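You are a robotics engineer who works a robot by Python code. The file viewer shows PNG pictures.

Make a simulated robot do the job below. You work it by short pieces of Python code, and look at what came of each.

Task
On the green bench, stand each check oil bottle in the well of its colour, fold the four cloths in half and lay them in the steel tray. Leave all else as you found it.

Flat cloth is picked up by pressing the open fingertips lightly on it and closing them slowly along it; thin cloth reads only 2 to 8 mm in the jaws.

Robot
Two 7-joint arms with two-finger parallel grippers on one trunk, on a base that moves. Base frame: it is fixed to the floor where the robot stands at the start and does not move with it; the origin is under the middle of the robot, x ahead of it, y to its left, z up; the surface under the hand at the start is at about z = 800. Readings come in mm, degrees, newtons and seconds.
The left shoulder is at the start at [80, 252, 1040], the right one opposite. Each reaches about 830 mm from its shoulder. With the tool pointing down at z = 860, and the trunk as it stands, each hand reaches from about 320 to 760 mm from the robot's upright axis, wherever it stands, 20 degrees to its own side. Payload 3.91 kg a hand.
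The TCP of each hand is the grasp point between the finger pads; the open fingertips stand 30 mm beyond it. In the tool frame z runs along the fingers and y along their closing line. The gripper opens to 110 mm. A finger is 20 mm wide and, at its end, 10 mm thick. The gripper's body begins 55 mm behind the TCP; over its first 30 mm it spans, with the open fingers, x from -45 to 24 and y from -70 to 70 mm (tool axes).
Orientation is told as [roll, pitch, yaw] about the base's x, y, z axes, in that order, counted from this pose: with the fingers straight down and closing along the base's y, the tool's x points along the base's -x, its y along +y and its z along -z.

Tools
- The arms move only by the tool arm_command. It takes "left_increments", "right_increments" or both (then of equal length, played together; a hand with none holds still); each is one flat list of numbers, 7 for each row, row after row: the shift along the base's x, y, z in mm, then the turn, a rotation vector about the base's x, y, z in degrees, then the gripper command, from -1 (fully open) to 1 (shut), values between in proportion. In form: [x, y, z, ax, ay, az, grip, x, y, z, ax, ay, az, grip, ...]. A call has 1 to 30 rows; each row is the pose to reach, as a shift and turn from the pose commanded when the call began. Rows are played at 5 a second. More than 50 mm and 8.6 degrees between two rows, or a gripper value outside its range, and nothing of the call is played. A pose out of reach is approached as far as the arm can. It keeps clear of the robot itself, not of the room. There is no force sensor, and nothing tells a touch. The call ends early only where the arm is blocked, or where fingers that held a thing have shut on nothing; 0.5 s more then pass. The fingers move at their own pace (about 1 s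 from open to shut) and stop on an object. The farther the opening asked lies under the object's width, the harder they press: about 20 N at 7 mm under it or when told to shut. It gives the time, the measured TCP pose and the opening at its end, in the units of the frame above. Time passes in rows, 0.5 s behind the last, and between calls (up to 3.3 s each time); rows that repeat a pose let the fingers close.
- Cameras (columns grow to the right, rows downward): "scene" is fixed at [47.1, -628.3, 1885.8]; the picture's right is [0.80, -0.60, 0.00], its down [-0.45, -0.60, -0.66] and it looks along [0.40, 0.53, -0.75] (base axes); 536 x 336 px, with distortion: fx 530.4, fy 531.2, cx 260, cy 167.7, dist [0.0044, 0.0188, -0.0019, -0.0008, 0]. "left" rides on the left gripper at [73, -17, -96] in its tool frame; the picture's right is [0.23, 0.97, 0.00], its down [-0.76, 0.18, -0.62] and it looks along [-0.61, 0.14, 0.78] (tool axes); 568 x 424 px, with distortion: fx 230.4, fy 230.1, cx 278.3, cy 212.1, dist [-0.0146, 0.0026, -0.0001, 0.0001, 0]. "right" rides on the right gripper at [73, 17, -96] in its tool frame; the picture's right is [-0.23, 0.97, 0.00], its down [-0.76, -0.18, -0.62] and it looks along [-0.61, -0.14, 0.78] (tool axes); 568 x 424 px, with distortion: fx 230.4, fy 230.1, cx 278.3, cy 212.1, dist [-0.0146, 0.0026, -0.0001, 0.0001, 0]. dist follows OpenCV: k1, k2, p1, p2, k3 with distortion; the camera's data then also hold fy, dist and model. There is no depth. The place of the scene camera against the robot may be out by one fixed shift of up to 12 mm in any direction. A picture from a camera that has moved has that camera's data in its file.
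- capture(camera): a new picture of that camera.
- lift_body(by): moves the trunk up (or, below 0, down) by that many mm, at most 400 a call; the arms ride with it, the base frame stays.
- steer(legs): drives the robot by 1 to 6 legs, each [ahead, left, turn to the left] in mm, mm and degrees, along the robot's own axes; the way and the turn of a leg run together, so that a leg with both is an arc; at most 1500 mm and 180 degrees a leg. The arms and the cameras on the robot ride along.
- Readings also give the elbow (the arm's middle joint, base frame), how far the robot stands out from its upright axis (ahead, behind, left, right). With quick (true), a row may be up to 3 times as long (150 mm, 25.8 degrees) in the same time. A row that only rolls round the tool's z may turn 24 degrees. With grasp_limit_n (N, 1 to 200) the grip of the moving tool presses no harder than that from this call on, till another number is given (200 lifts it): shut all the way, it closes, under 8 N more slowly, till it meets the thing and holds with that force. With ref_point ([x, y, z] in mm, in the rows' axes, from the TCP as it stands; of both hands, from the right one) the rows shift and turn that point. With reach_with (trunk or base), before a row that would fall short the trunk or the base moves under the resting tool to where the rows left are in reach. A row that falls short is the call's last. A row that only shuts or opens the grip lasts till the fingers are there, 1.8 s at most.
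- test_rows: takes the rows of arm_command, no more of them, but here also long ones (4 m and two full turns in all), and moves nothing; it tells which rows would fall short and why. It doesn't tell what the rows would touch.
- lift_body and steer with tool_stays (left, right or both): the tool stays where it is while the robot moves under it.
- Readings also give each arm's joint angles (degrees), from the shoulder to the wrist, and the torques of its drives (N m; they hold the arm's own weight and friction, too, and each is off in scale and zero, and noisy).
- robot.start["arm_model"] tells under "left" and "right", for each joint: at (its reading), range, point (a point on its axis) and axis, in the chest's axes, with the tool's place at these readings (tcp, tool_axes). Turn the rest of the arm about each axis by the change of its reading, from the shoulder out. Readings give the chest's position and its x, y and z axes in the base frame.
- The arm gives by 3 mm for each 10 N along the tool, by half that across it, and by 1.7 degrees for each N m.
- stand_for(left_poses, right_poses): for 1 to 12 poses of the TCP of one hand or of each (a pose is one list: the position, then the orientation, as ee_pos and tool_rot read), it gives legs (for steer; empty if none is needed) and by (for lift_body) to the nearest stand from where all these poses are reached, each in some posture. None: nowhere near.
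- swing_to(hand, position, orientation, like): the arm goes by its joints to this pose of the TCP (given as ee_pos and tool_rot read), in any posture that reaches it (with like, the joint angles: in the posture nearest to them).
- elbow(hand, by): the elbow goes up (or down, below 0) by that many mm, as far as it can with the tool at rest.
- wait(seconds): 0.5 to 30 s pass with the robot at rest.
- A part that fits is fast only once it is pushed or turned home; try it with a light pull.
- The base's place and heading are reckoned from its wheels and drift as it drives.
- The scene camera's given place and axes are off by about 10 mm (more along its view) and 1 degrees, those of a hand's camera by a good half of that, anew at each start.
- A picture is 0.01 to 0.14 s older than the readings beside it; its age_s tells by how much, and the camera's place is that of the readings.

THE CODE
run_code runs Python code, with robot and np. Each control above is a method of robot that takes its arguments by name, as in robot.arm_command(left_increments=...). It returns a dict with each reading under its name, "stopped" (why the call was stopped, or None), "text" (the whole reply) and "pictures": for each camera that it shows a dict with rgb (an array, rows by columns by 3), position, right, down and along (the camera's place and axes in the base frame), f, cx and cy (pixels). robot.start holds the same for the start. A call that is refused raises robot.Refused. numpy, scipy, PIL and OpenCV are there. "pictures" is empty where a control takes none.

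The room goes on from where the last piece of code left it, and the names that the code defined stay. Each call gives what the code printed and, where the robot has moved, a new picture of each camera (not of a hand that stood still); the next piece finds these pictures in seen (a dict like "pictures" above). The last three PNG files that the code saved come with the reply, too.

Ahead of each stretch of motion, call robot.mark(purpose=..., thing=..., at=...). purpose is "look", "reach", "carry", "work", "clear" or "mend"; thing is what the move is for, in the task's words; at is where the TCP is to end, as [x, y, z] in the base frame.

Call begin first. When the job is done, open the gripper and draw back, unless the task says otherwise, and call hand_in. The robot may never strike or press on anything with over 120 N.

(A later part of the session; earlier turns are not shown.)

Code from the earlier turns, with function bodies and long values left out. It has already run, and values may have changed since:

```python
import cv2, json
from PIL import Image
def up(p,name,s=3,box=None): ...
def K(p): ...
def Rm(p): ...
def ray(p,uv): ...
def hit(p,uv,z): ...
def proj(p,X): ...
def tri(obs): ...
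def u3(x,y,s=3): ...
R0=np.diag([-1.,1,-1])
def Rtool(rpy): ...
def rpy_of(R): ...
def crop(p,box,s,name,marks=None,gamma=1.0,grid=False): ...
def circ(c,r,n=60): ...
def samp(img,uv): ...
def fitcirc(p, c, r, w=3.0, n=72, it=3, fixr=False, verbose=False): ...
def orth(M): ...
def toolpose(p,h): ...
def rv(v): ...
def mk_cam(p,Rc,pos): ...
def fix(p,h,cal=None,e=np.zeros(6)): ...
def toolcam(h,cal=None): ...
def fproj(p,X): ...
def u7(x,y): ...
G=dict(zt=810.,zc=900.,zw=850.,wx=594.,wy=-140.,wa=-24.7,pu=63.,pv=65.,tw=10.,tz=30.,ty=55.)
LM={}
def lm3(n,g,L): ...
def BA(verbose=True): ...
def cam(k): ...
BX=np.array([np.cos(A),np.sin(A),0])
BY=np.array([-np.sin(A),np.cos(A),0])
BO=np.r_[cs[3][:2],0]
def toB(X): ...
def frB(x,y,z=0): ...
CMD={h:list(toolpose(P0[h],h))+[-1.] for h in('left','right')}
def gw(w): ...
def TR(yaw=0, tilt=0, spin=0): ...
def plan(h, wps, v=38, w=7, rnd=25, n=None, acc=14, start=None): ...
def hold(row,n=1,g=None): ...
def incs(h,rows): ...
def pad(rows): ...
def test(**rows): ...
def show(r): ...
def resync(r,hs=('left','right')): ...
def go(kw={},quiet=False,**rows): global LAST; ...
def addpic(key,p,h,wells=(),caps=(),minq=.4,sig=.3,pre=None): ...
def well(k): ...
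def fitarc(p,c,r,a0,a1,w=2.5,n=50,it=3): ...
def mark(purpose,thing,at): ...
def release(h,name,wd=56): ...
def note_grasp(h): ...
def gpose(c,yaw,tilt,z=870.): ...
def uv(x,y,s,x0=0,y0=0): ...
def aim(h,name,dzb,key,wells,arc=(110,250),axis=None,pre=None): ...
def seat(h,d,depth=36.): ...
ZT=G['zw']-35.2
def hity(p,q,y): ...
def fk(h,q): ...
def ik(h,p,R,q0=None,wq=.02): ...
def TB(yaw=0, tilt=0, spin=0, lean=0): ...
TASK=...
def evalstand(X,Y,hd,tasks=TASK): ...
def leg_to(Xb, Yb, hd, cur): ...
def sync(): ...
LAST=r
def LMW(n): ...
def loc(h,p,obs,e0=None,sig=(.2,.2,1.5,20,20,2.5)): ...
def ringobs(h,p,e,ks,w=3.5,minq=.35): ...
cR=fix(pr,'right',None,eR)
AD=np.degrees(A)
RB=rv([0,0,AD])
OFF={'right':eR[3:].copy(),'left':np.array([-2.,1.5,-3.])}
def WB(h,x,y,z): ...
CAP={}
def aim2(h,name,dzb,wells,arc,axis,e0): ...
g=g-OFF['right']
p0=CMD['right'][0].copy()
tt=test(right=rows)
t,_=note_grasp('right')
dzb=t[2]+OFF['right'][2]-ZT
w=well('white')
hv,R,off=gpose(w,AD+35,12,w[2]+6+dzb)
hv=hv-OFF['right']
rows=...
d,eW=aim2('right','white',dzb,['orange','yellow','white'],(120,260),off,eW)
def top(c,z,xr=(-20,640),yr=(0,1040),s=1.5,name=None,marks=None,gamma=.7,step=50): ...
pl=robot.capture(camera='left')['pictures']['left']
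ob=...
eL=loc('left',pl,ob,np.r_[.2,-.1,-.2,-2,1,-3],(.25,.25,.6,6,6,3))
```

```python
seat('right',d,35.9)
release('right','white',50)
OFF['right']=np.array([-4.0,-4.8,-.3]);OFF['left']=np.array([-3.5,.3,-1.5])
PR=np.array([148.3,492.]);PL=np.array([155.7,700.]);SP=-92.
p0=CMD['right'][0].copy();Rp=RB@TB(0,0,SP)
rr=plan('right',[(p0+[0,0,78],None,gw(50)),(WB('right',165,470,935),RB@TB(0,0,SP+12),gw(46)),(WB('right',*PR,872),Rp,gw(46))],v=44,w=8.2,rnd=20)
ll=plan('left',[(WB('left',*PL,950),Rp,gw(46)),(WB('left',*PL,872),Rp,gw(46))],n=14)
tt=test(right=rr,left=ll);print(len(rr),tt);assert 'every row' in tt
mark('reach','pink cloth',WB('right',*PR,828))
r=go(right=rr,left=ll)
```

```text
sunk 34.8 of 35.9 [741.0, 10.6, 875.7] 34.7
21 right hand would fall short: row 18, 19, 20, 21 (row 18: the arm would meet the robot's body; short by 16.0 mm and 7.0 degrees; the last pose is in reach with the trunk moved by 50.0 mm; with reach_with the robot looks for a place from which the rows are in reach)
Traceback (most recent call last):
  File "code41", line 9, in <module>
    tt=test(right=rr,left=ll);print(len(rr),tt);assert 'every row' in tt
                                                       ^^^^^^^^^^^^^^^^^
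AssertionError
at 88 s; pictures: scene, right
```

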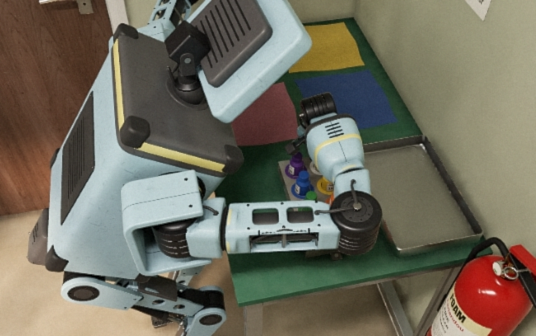

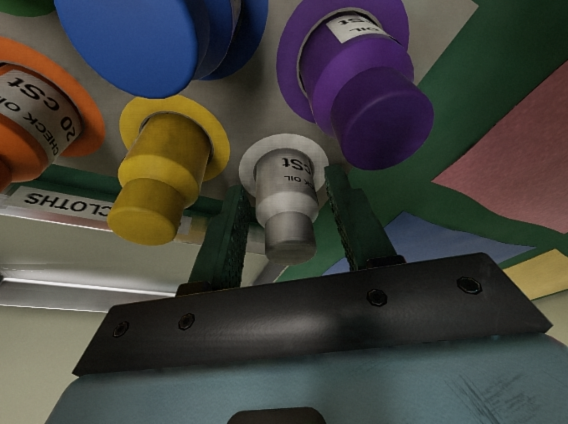

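```python
def vtest(dx,dy,seq,dh=0):
    # as if the robot stood dx ahead, dy left (bench axes) of where it is; seq: list of (right xyz, left xyz, tilt)
    rows={'right':[],'left':[]};o=np.array([-180.,310,0]);Rz=rv([0,0,-dh])
    for pr_,pl_,tl in seq:
        for h,p in(('right',pr_),('left',pl_)):
            q=o+Rz@(np.array(p,float)-o-[dx,dy,0]);rows[h].append((WB(h,*q),RB@Rz@TB(0,tl,-92),0.))
    return test(**rows)
seq=[((200,420,960),(190,665,985),0),((148,492,935),(156,700,935),0),((148,492,872),(156,700,872),0),((148,492,828),(156,700,828),0),((148,492,900),(156,700,900),0),((160,490,955),(168,698,955),0),((300,430,990),(305,638,990),10)]
for dx,dy in[(0,0),(-40,0),(-80,0),(-120,0),(0,30),(-40,30),(-80,40),(-120,50),(-150,70)]:
    print(dx,dy,vtest(dx,dy,seq)[:330])
```

```text
0 0 right hand would fall short: row 2, 3, 4, 5, 6, 7 (row 2: the arm would meet the robot's body; short by 37.0 mm and 0.0 degrees; another posture of the arm reaches the last pose; with reach_with the robot looks for a place from which the rows are in reach)
-40 0 right hand would fall short: row 2, 3, 5, 6, 7 (row 2: the arm would meet the robot's body; short by 32.0 mm and 0.0 degrees; another posture of the arm reaches the last pose; with reach_with the robot looks for a place from which the rows are in reach)
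-80 0 right hand would fall short: row 2, 3, 5, 6, 7 (row 2: the arm would meet the robot's body; short by 32.0 mm and 0.0 degrees; another posture of the arm reaches the last pose; with reach_with the robot looks for a place from which the rows are in reach)
-120 0 right hand would fall short: row 2, 3, 4, 5, 6, 7 (row 2: the arm would meet the robot's body; short by 42.0 mm and 0.0 degrees; no clear posture reaches the last pose from here; it does with the base 100.0 mm ahead and 0.0 to the left; it does with the tool turned by [13.0, -7.0, 3.0] degrees about the base axes; with reach_wit
0 30 every row is in reach
-40 30 every row is in reach
-80 40 every row is in reach
-120 50 every row is in reach
-150 70 every row is in reach
at 88 s; pictures: scene
```

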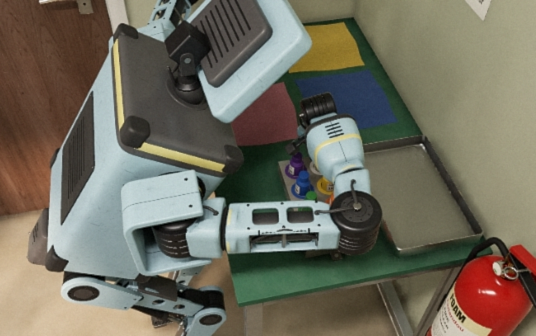

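```python
STAND=np.array([-183.7,315.,.15]);PICK=np.array([-185.,328.,15.]);TRAY=np.array([-185.,328.,-6.])
def ride(h,p,Rb,to,frm=None):
    # the pose now that a ride from the present stand to 'to' turns into bench pose (p,Rb)
    frm=STAND if frm is None else frm;Rz=rv([0,0,frm[2]-to[2]])
    q=np.r_[frm[:2],0]+Rz@(np.array(p,float)-np.r_[to[:2],0]);return WB(h,*q),RB@Rz@Rb
def drive(to):
    global STAND,LAST
    cur=frB(STAND[0],STAND[1]);leg=leg_to(*to,(cur[0],cur[1],AD+STAND[2]));b0=np.array(LAST['robot x, y, heading'])
    r=robot.steer(legs=[leg]);LAST=r;b1=np.array(r['robot x, y, heading']);d=b1-b0
    STAND=STAND+[d[:2]@BX[:2],d[:2]@BY[:2],d[2]];pp=sync();print('leg',leg,'stand',STAND,r['stopped'],'out',r['stands out']);return pp
def elb(r=None):
    r=r or LAST;print('left elbow (bench)',toB(np.array(r['left_elbow'])+OFF['left']))
evalstand(*PICK,tasks=[t for t in TASK if t[0][:4] in('pink','blue')])
evalstand(*TRAY,tasks=[('trayL','left',(553,322,935),TB(0,25,-90)),('trayR','right',(553,114,935),TB(0,25,-90)),('endL','left',(440,322,832),TB(0,15,-90)),('endR','right',(440,114,832),TB(0,15,-90))]+[t for t in TASK if 'Drag' in t[0]])
p0=CMD['right'][0].copy()
tr,Rr=ride('right',(*PR,950),TB(0,0,SP),PICK);tl,Rl=ride('left',(*PL,950),TB(0,0,SP),PICK)
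rr=plan('right',[(p0+[0,0,78],None,gw(50)),(tr,Rr,gw(46))],v=44,w=8.2,rnd=14)
ll=plan('left',[(tl,Rl,gw(46))],n=len(rr)-4)
tt=test(right=rr,left=ll);print(len(rr),tt,toB(tr),toB(tl));assert 'every row' in tt
print('door handle',[toB(hit(cam('s0'),q,z)) for q in[(42,3),(86,3)] for z in(950,1000,1050)])
```

```text
stand -185.0 328.0 15.0
  pinkL      err  0.0 d 347 elbow [ -76.  910. 1002.] q [109.  62. -78. 125.  84. -93. -43.]
  pinkR      err  0.0 d 437 elbow [271. 210. 990.] q [114.   2. -86. 105. -98.  96.  28.]
  blueL      err  0.0 d 621 elbow [ 133.  725. 1011.] q [117.  13. -77.  40.  77. -93. -79.]
  blueR      err  0.0 d 620 elbow [ 261.  243. 1019.] q [119.  -4. -85.  41. -97.  91. -30.]
stand -185.0 328.0 -6.0
  trayL      err  0.0 d 608 elbow [ 253.  533. 1056.] q [125.   5. -78.  48.  64. -84. -41.]
  trayR      err  0.0 d 609 elbow [ 192.   -9. 1067.] q [ 128.   13.  -84.   48. -104.   76.  -60.]
  endL       err  0.0 d 531 elbow [250. 595. 987.] q [113.  15. -79.  79.  65. -91. -23.]
  endR       err  0.0 d 524 elbow [ 160.  -91. 1010.] q [ 117.   28.  -84.   81. -107.   82.  -42.]
  whiteDrag  err  0.0 d 307 elbow [-127.  899. 1075.] q [104. 110. -80. 134.  89. -79. -60.]
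  yelDrag    err  0.0 d 555 elbow [ 133.  827. 1012.] q [113.  61. -77.  71.  84. -92. -75.]
23 every row is in reach [182.1 394.1 950.3] [244.3 588.5 951.5]
door handle [array([-426. , 1086.9,  950. ]), array([-406.9,  998.9, 1000. ]), array([-387.8,  910.8, 1050. ]), array([-289.2, 1058. ,  950. ]), array([-277.4,  971.5, 1000. ]), array([-265.7,  885. , 1050. ])]
at 88 s; pictures: scene
```

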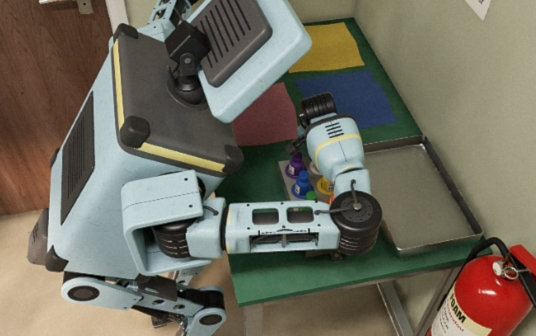

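```python
mark('reach','pink cloth',WB('right',*PR,828))
r=go({},True,right=rr,left=ll);elb();print(r['stands out'])
pp=drive(PICK);elb();show(LAST)
```

```text
left elbow (bench) [  88.1  843.  1063.4]
[490.0, 320.0, 590.0, 310.0]
leg [0.4, 13.1, 14.85] stand [-185.   329.8   14.7] None out [490.0, 320.0, 590.0, 310.0]
left elbow (bench) [ -53.3  907.3 1063.3]
t 94.0 stopped None base [326.8, 212.3, -10.1] chest [388.7, 197.8, 1052.2]
  left [787.5, 396.3, 950.4] [-0.2, 0.2, -117.1] w 46.9 cmd [788.3 396.7 951.9] elbow [686.1, 677.0, 1064.8] q [128.3, 59.2, -76.6, 123.4, 102.0, -103.4, -41.4] tq [12.84, -0.7, 7.43, -1.27, -0.06, -0.03, 0.08]
  right [691.4, 217.9, 951.5] [0.1, -0.2, -117.4] w 46.8 cmd [691.9 217.1 951.1] elbow [682.0, -89.0, 1131.0] q [138.6, 1.9, -85.9, 104.7, -74.1, 90.7, 31.0] tq [15.19, 2.13, 8.44, 0.04, 0.07, -0.17, -0.04]
at 94 s; pictures: scene, right, left
```

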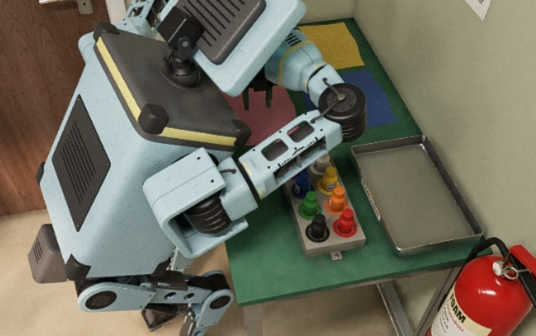

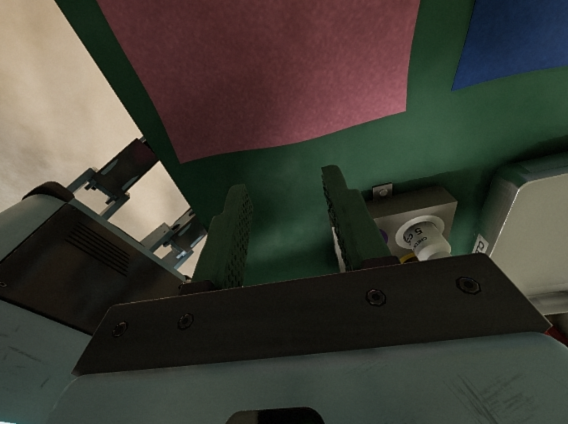

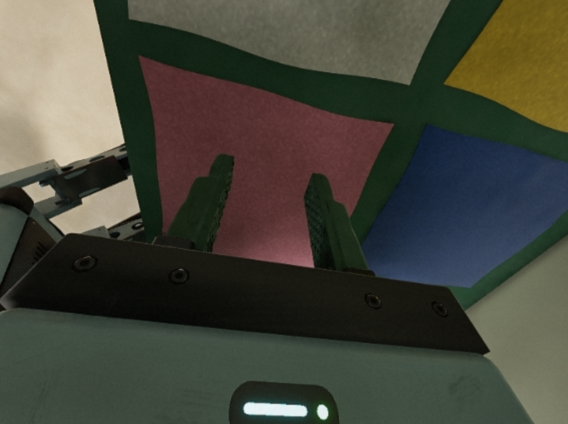

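```python
def corner(p,q,r=5):
    g=p['rgb'].astype(np.float32);best=None
    x,y=int(round(q[0])),int(round(q[1]));pt=g[max(0,y-r):y+r+1,max(0,x-r):x+r+1].reshape(-1,3)
    v=np.linalg.svd(pt-pt.mean(0),full_matrices=False)[2][0]
    c=cv2.cornerSubPix((g@v).astype(np.float32),np.array([[q]],np.float32),(r,r),(1,1),(3,40,.01));return c[0,0]
pr,pl=pp['right'],pp['left']
oR=[('t_pink_nr',(179.5,163)),('t_pink_fr',(406,111)),('k_fl',(457,202))]
oL=[('t_pink_nl',(139,55)),('t_pink_fl',(393,124)),('t_white_nr',(128,19)),('t_blue_nl',(426,124)),('t_yel_nr',(444,84))]
cr=[corner(pr,q) for n,q in oR];cl=[corner(pl,q) for n,q in oL];print(cr,cl)
eR=loc('right',pr,[(LM[n],q,.7) for (n,_),q in zip(oR,cr)],np.r_[0,0,-.3,OFF['right']],(.2,.2,.6,6,6,2))
eR=loc('right',pr,[(LM[n],q,.7) for (n,_),q in zip(oR,cr)]+ringobs('right',pr,eR,['white']),np.r_[0,0,-.3,OFF['right']],(.2,.2,.6,6,6,2))
eL=loc('left',pl,[(LM[n],q,.7) for (n,_),q in zip(oL,cl)],np.r_[.1,0,0,OFF['left']],(.25,.25,.6,6,6,3))
a=top(fix(pr,'right',None,eR),G['zt'],(-20,340),(420,780),2,marks=[PR,PL]);b=top(fix(pl,'left',None,eL),G['zt'],(-20,340),(420,780),2,marks=[PR,PL])
Image.fromarray(np.hstack([b,a])).save('a.png')
```

```text
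[array([180. , 163.3], dtype=float32), array([405.4, 110.5], dtype=float32), array([457.4, 200.7], dtype=float32)] [array([137.6,  54.4], dtype=float32), array([394.3, 123.4], dtype=float32), array([128.4,  18.6], dtype=float32), array([426.3, 123.1], dtype=float32), array([443. ,  83.5], dtype=float32)]
right e [ 0.03  0.02  0.05 -2.56 -2.18  1.53] res [[-0.2   0.28 -0.11]
 [ 0.28 -0.15 -0.01]]
 ring white [-0.1  0.3  0. ] 0.68
right e [ 0.01  0.02  0.08 -2.53 -2.15  1.67] res [[-0.2   0.18 -0.28  0.05]
 [ 0.2  -0.14 -0.05  0.02]]
left e [ 0.09 -0.05  0.36 -2.56  1.67 -4.03] res [[-0.14 -0.13  0.19 -0.57  0.62]
 [-0.77 -0.79  1.03  2.57 -0.36]]
at 94 s; pictures: a.png
```

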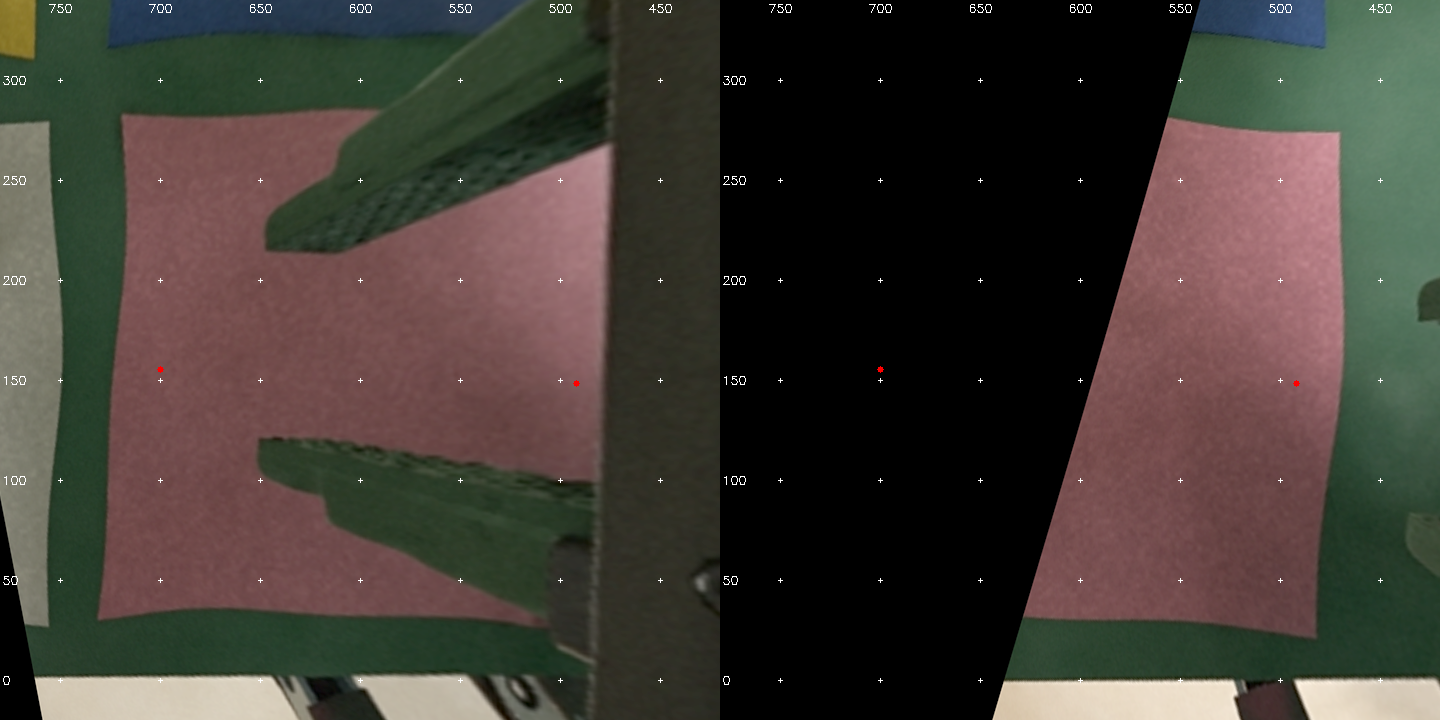

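```python
OFF['right']=eR[3:].copy();OFF['left']=eL[3:].copy()
def resid():
    o={}
    for h in('left','right'):
        p=robot.capture(camera=h)['pictures'][h];t,R=toolpose(p,h);o[h]=p
        dd=t-CMD[h][0];print(h,'off aim (bench)',np.array([dd@BX,dd@BY,dd[2]]),'tcp',toB(t+OFF[h]),'w',LAST[h+'_gripper_width'],'tq',LAST[h+'_joint torques'])
    return o
_=resid()
def down(h,P,z,R,g=None):
    rows=plan(h,[(WB(h,*P,z+45),R,g),(WB(h,*P,z+6),R,g)],v=34,acc=12)
    return rows+[(WB(h,*P,z+2.5),R,rows[-1][2]),(WB(h,*P,z),R,rows[-1][2])]
rr=down('right',PR,827.5,Rp);ll=down('left',PL,827.5,Rp)
tt=test(right=rr,left=ll);print(len(rr),tt);assert 'every row' in tt
r=go({},True,right=rr,left=ll);elb();o=resid()
```

```text
left off aim (bench) [0. 0. 0.] tcp [158.1 698.1 947.8] w 46.9 tq [12.84, -0.7, 7.43, -1.27, -0.06, -0.03, 0.08]
right off aim (bench) [0. 0. 0.] tcp [148.3 491.1 952.7] w 46.8 tq [15.19, 2.13, 8.44, 0.04, 0.07, -0.17, -0.04]
9 every row is in reach
left elbow (bench) [ -67.7  914.2 1014.9]
left off aim (bench) [-1.8  0.2  3.5] tcp [153.9 700.2 831. ] w 44.9 tq [9.24, 1.04, 5.85, 0.16, -0.34, 0.42, -0.02]
right off aim (bench) [-0.9  0.7  4.1] tcp [147.4 492.7 831.6] w 46.8 tq [12.99, -0.26, 5.93, 1.64, 0.41, -0.51, -0.11]
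at 97 s; pictures: scene, right, left
```

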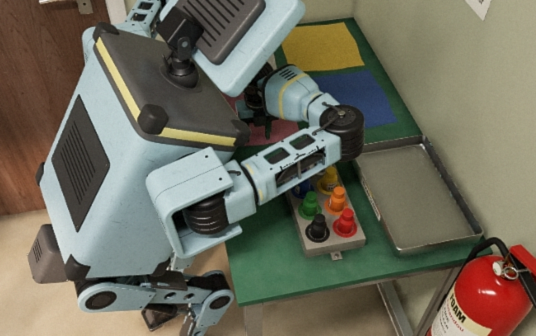

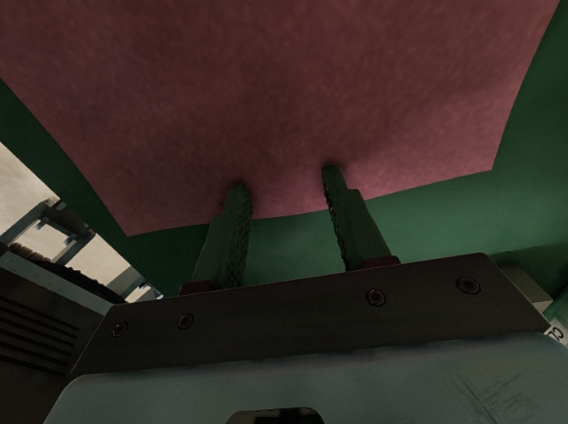

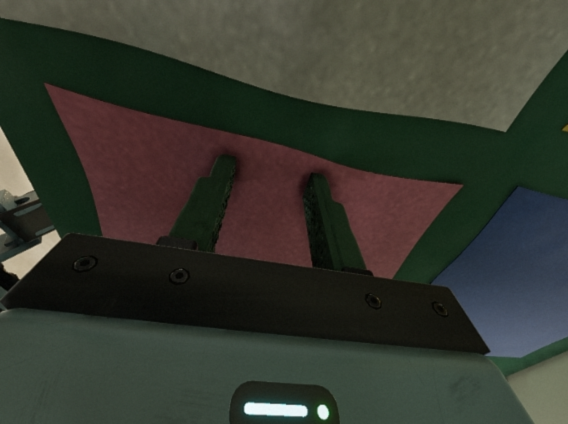

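```python
def pinch(hs,dz,w0=46):
    ws=[w for w in(40,34,28,22,16,10) if w<w0-3]+[0,0]
    rows={h:[(CMD[h][0]+[0,0,dz[h]],CMD[h][1],gw(w)) for w in ws] for h in hs}
    return go({},True,**rows)
mark('work','pink cloth',CMD['right'][0])
r=pinch(('left','right'),{'left':1.5,'right':2.0});o=resid()
Image.fromarray(np.vstack([crop(o[h],(60,60,520,290),3,None,None,.6) for h in('left','right')])).save('a.png')
```

```text
left off aim (bench) [0.  0.2 2.2] tcp [155.7 700.2 831.2] w 2.2 tq [11.04, 1.9, 6.3, 0.37, 0.0, 0.05, -0.02]
right off aim (bench) [-0.9  0.7  2.1] tcp [147.4 492.7 831.6] w 2.2 tq [14.28, 0.42, 6.87, 1.36, 0.06, -0.16, -0.09]
at 104 s; pictures: scene, right, left, a.png
```

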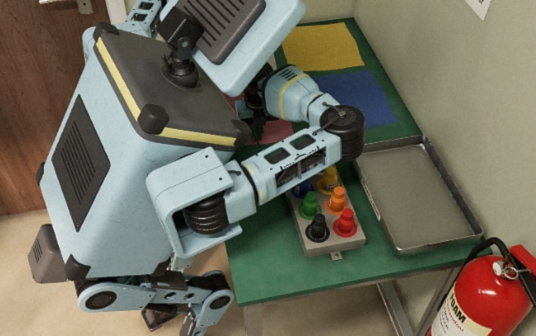

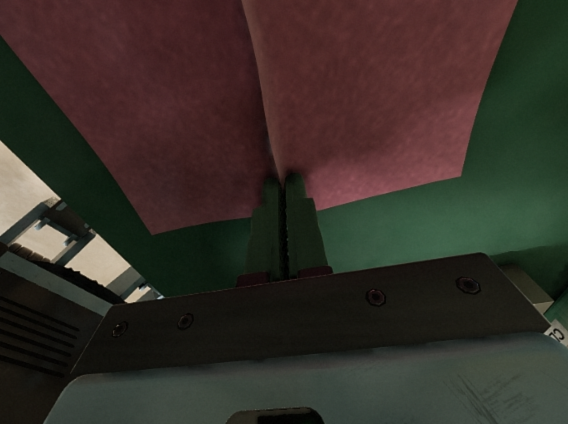

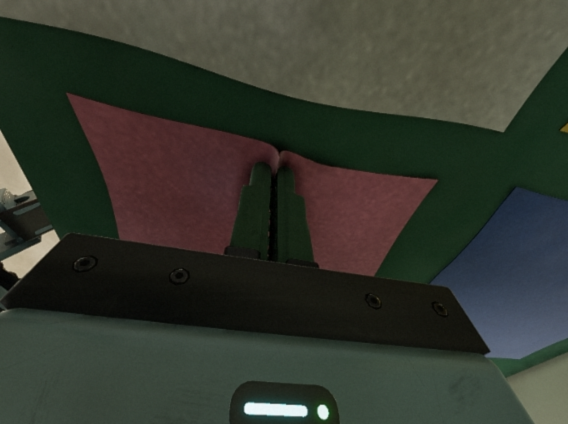

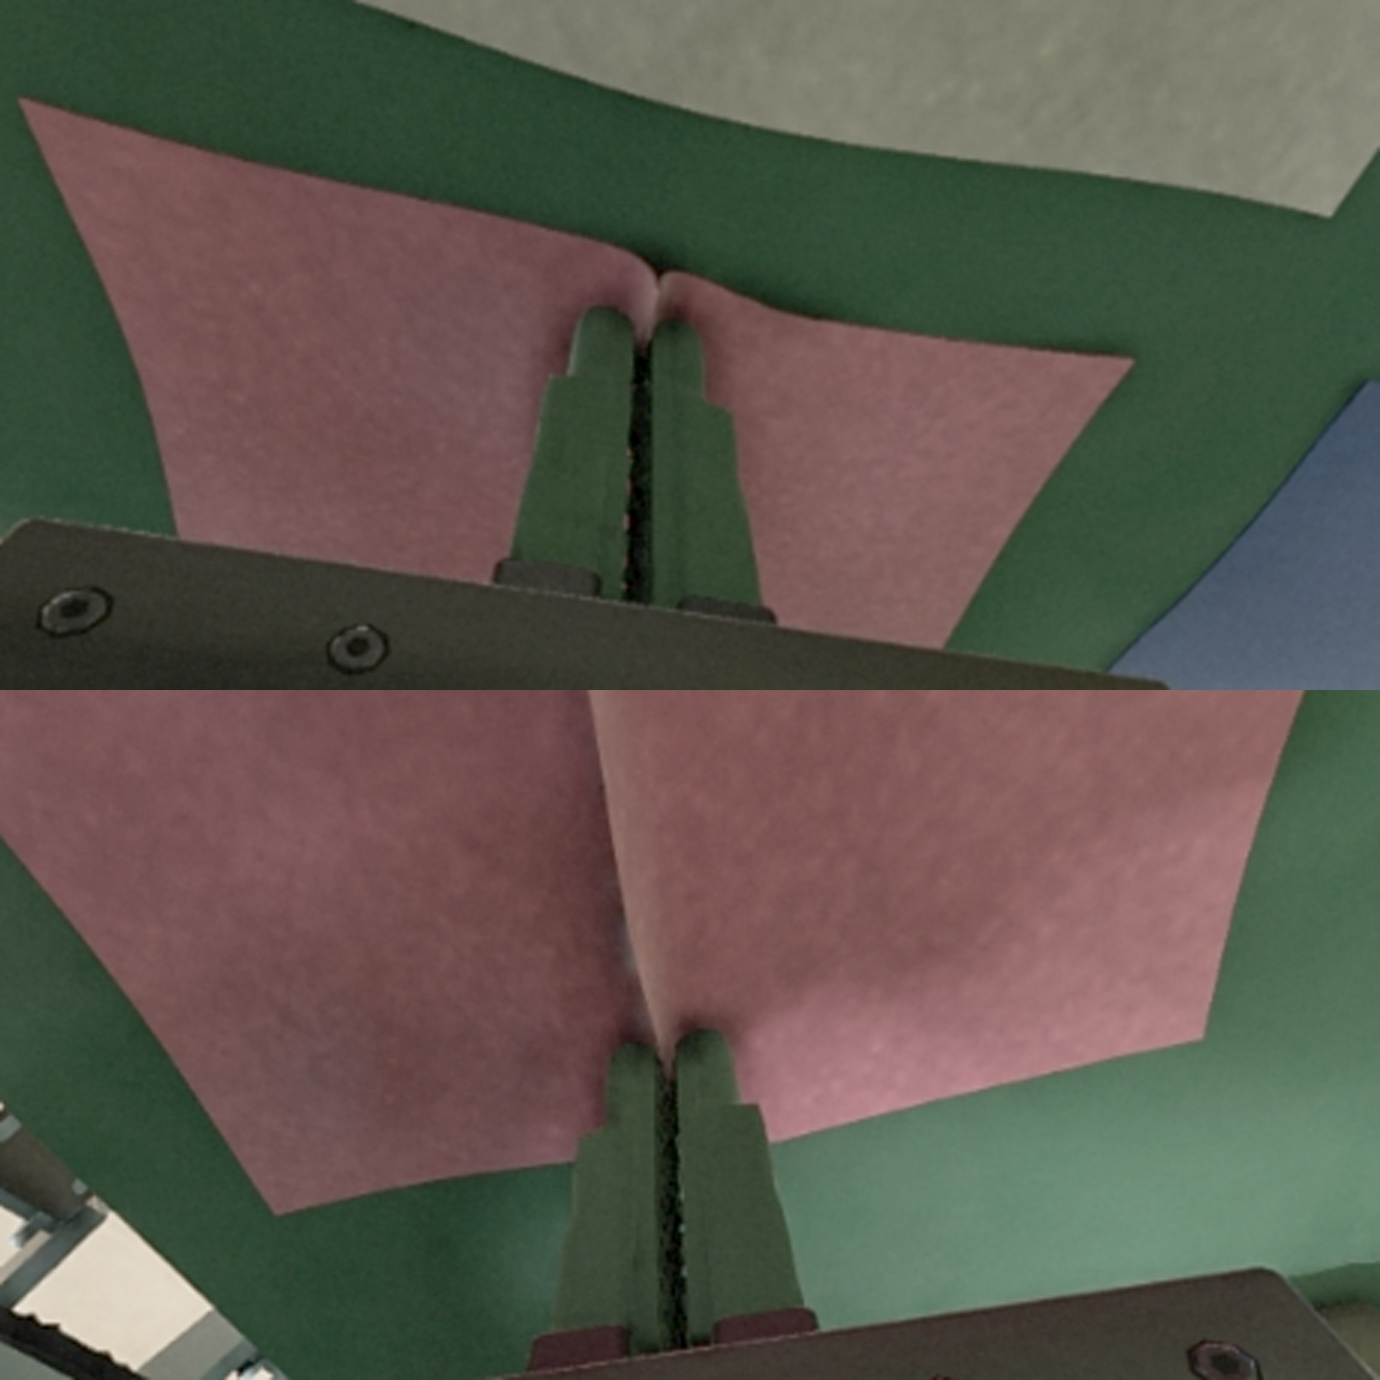

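```python
for h,e,qs in(('left',eL,[(67,93),(438,179.5)]),('right',eR,[(152,235),(461,176)])):
    c=fix(o[h],h,None,e);t=toB(toolpose(o[h],h)[0]+e[3:]);print(h,[toB(hit(c,corner(o[h],q),799.5))-t for q in qs])
u=np.r_[PL-PR,0]/np.linalg.norm(PL-PR)
rr=plan('right',[(WB('right',*(np.r_[PR,962]+u*1)),None,None)],v=22,acc=5)
ll=plan('left',[(WB('left',*(np.r_[PL,962]-u*1)),None,None)],v=22,acc=5,n=len(rr))
tt=test(right=rr,left=ll);print(len(rr),tt);assert 'every row' in tt
mark('work','pink cloth',rr[-1][0])
r=go({},True,right=rr,left=ll);elb();o=resid()
Image.fromarray(np.vstack([crop(o[h],(60,0,520,290),2.5,None,None,.6) for h in('left','right')])).save('a.png')
```

```text
left [array([-110.2,   27.9,  -31.7]), array([106.8,  18.8, -31.7])]
right [array([-108.2,  -14.5,  -32.1]), array([108.6, -22.2, -32.1])]
11 every row is in reach
left elbow (bench) [ -54.4  909.4 1065.1]
left off aim (bench) [-0.7  1.   0.1] tcp [154.9 700.  962.1] w 2.2 tq [12.53, -0.66, 7.7, -1.64, -0.02, -0.01, -0.01]
right off aim (bench) [-0.3  0.4  0.2] tcp [148.  493.4 962.2] w 2.2 tq [15.74, 1.66, 8.22, -0.63, 0.13, -0.07, -0.07]
at 106 s; pictures: scene, right, left, a.png
```

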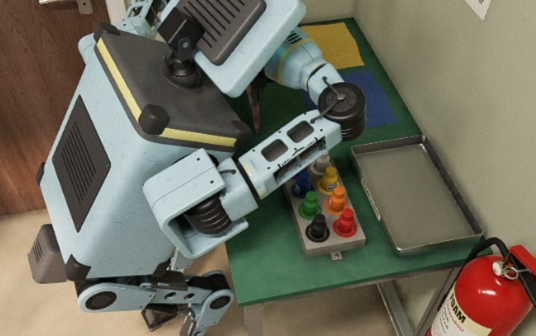

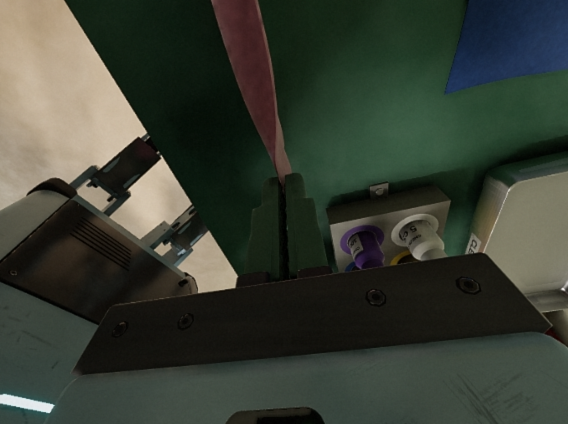

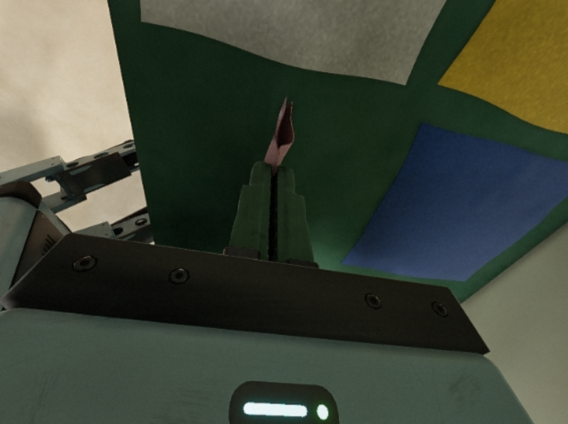

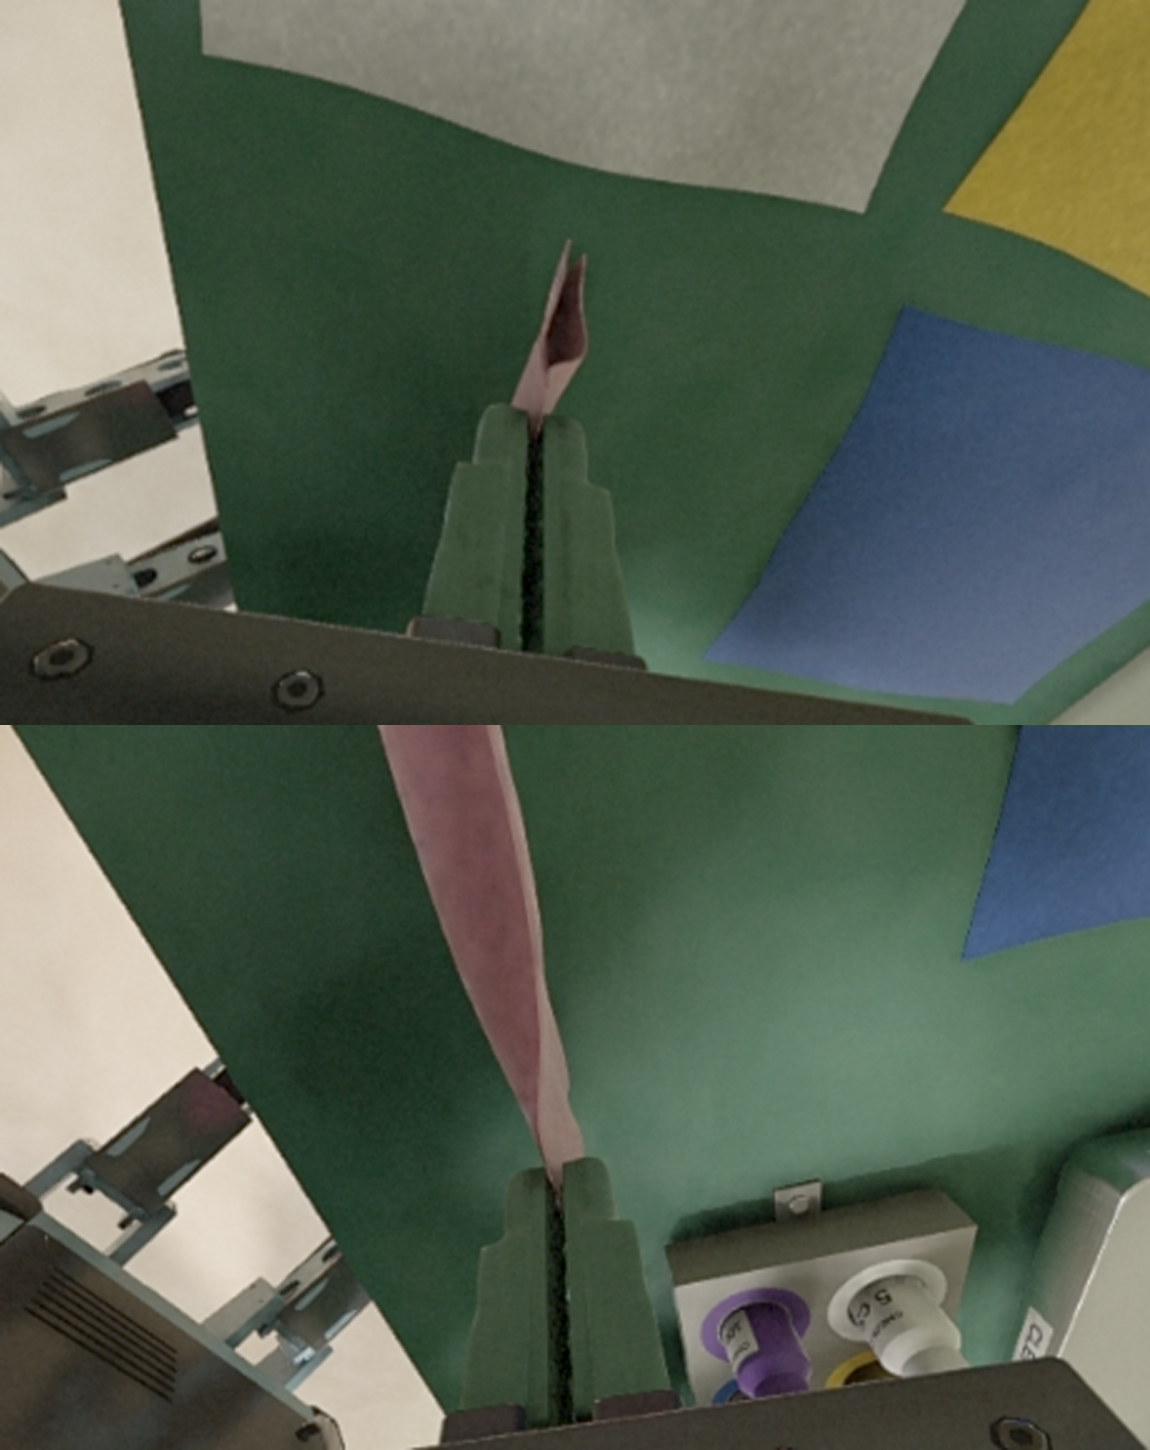

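```python
def RC(yaw,tilt): return rv([0,0,yaw])@rv([0,-tilt,0])
def pair(start,wps,half,g=1.,**kw):
    # start,wps: (tip-centre in the bench frame, frame RC); gives rows for both hands
    rows=plan('right',[(p,R,g) for p,R in wps],start=(start[0],start[1],g),**kw);out={'left':[],'right':[]}
    for p,Rc,gg in rows:
        Rt=Rc@rv([0,0,-90])@R0
        for h,s in(('left',1),('right',-1)): out[h].append((WB(h,*(p+Rc@[0,s*half,0]-30*Rt[:,2])),RB@Rt,gg))
    return out
def preturn(p,Rc,to,frm):
    Rz=rv([0,0,frm[2]-to[2]]);return np.r_[frm[:2],0]+Rz@(np.array(p,float)-np.r_[to[:2],0]),Rz@Rc
HALF=np.linalg.norm(PL-PR)/2-1
st=(np.r_[(PL+PR)/2,932.],RC(-2,0));HOV=(np.array([500,212,972.]),RC(0,22))
pt=preturn(*HOV,TRAY,STAND);print(pt[0])
rows=pair(st,[((st[0]*.6+pt[0]*.4)+[0,10,14],RC(7,9)),pt],HALF,v=30,acc=6,w=5,rnd=40)
tt=test(**rows);print(len(rows['left']),tt);assert 'every row' in tt
mark('carry','pink cloth',WB('right',445,109,835))
r=go({},True,**rows);elb();print(r['left_gripper_width'],r['right_gripper_width'])
pp=drive(TRAY);show(LAST)
```

```text
[496.9 462.9 972. ]
18 every row is in reach
left elbow (bench) [ 138.6  705.9 1104.9]
2.2 2.2
leg [-0.1, -1.8, -20.65] stand [-186.9  324.5   -6.1] None out [720.0, 320.0, 350.0, 430.0]
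t 113.3 stopped None base [322.8, 208.5, -30.8] chest [380.2, 175.2, 1052.9]
  left [924.2, -90.7, 1002.5] [22.2, 0.2, -115.2] w 2.2 cmd [ 925.2  -90.5 1003.7] elbow [815.8, 236.9, 1109.1] q [134.5, 9.3, -83.0, 64.7, 76.6, -91.8, -30.1] tq [20.62, 2.19, 7.44, 0.22, -0.2, 0.15, -0.1]
  right [838.6, -272.0, 998.1] [22.0, 0.0, -115.1] w 2.2 cmd [ 839.1 -273.4  997.7] elbow [477.0, -299.0, 1112.0] q [136.1, 23.5, -87.8, 69.7, -95.9, 84.2, -49.1] tq [20.91, -0.34, 7.6, 0.31, -0.17, -0.29, -0.07]
at 113 s; pictures: scene, right, left
```

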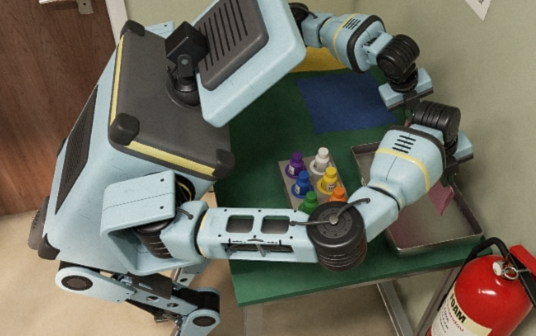

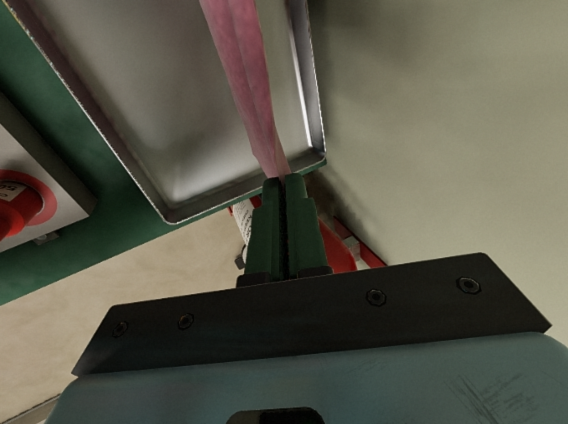

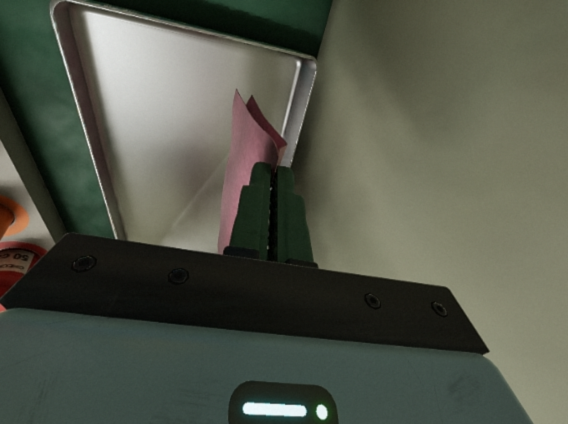

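```python
pr,pl=pp['right'],pp['left']
LM['f_nr']=frB(382.3,38,837.5);LM['f_fr']=frB(594.9,38.2,837.5);LM['f_fl']=frB(595.5,372.5,837.5);LM['f_nl']=frB(382.8,372.3,837.5)
eR=loc('right',pr,[(LM['f_nr'],(167.5,224),1),(LM['f_fr'],(325.5,162),1),(LM['k_fr'],(89,216),1)],np.r_[0,0,-.2,OFF['right']],(.2,.2,.6,6,6,2))
eL=loc('left',pl,[(LM['f_fl'],(317,59),1),(LM['f_nl'],(51.5,1),1.5)],np.r_[.1,0,0,OFF['left']],(.25,.25,.5,6,6,2))
cRr=fix(pr,'right',None,eR);cLl=fix(pl,'left',None,eL)
for h,p,e in(('left',pl,eL),('right',pr,eR)):
    t,R_=toolpose(p,h);print(h,'tip',toB(t+e[3:]+30*R_[:,2]))
def hitY(c,q,Y):
    o_,d_=ray(c,q);return toB(o_+d_*(Y-toB(o_)[1])/(d_@BY))
for Y in(335,340,345): print([hitY(cLl,q,Y) for q in[(237,88),(252,94)]])
Image.fromarray(np.hstack([top(cLl,837.5,(250,680),(0,420),1.7),top(cRr,837.5,(250,680),(0,420),1.7)])).save('a.png')
crop(seen['scene'],(340,60,536,290),5,'b.png',None,.7,True)
```

```text
right e [ 0.03  0.06  0.69 -7.25 -1.    0.93] res [[ 1.51 -1.56 -0.25]
 [ 1.68 -0.8  -0.32]]
left e [ 0.1  -0.04 -0.69 -0.1   1.55 -2.93] res [[ 0.29 -0.18]
 [ 0.5  -0.46]]
left tip [501.6 315.3 973. ]
right tip [495.4 107.7 970.8]
[array([512.8, 335. , 839.5]), array([523.3, 335. , 855.5])]
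[array([506.1, 340. , 862.9]), array([515.7, 340. , 877.4])]
[array([499.5, 345. , 886.3]), array([508. , 345. , 899.2])]
at 113 s; pictures: a.png, b.png
```

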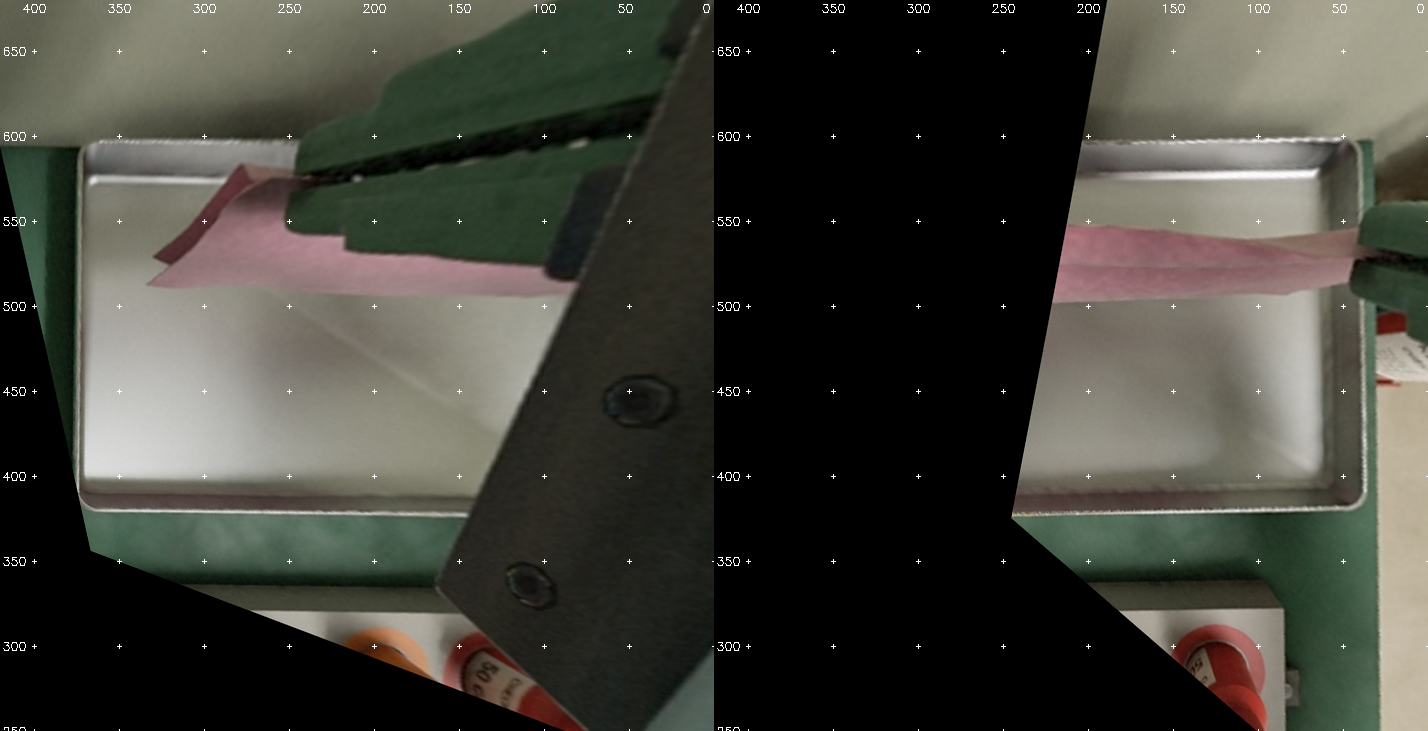

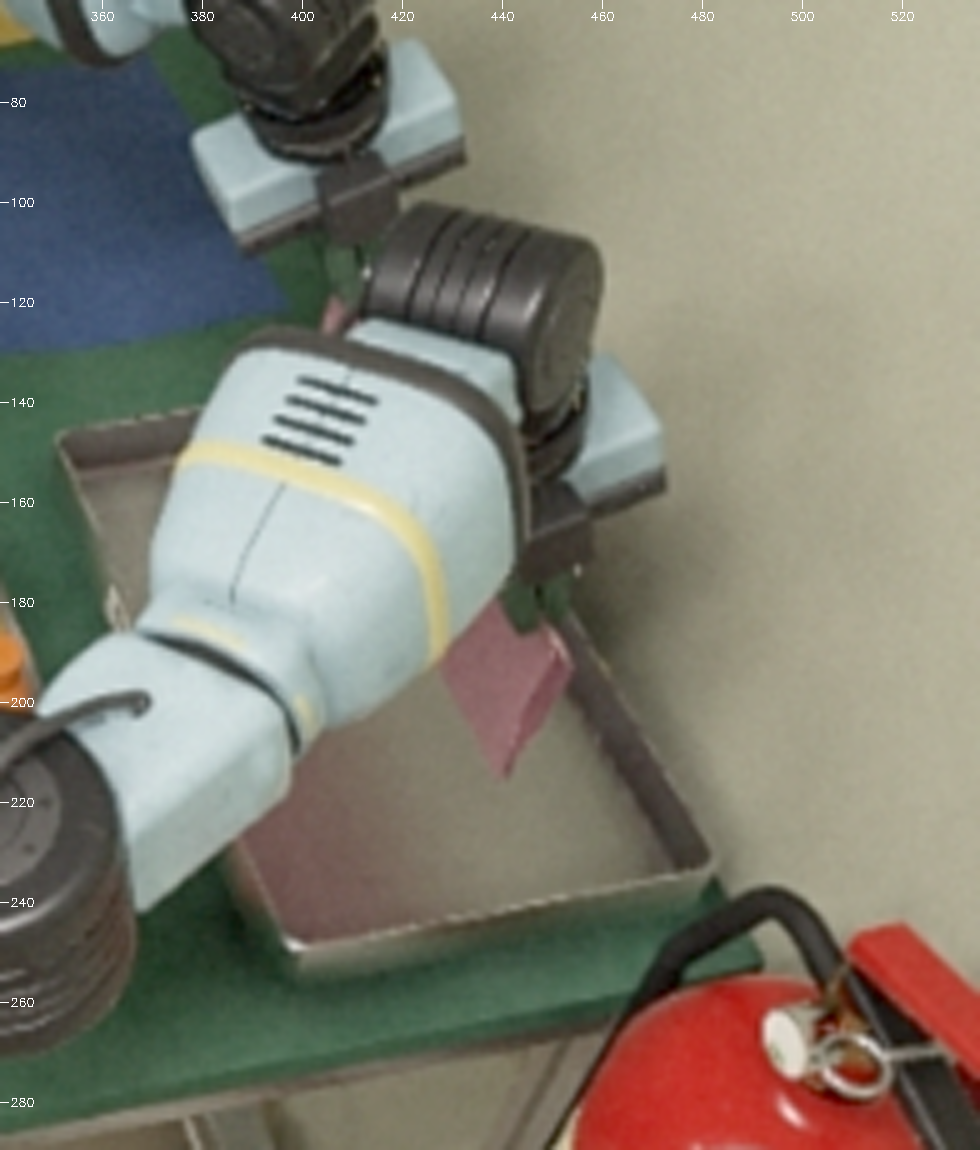

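```python
def laydown(st,half,floor,yaw=0.,dx=0.,y=208.,L=113.):
    W=[((548+dx,y,floor+L+22),22),((559+dx,y,floor+L+4),22),((548+dx,y,floor+L-10),21),((522+dx,y,floor+80),18),((488+dx,y,floor+44),14),((458+dx,y,floor+16),11),((448+dx,y,floor+9),10)]
    return pair(st,[(np.array(p,float),RC(yaw,t)) for p,t in W],half,v=17,acc=5,w=4,rnd=9)
rows=laydown(HOV,HALF,801,yaw=1.5,dx=1.5)
print([ (rows[h][0][0]-CMD[h][0]) for h in rows])
tt=test(**rows);print(len(rows['left']),tt);assert 'every row' in tt
r=go({},True,**rows);o=resid()
Image.fromarray(np.vstack([crop(o[h],(60,0,568,290),2.5,None,None,.7) for h in('left','right')])).save('a.png')
```

```text
[array([ 2.5, -0.6, -1.2]), array([ 1.6, -0.8, -1. ])]
18 every row is in reach
left off aim (bench) [-0.1 -0.3 -0.1] tcp [441.5 310.6 839.5] w 2.2 tq [20.87, -0.05, 8.2, -0.22, -0.18, -0.06, -0.1]
right off aim (bench) [-0.7 -0.5 -0.1] tcp [446.3 104.3 839.5] w 2.2 tq [20.08, -0.15, 8.19, 1.18, 0.03, -0.07, -0.14]
at 118 s; pictures: scene, right, left, a.png
```

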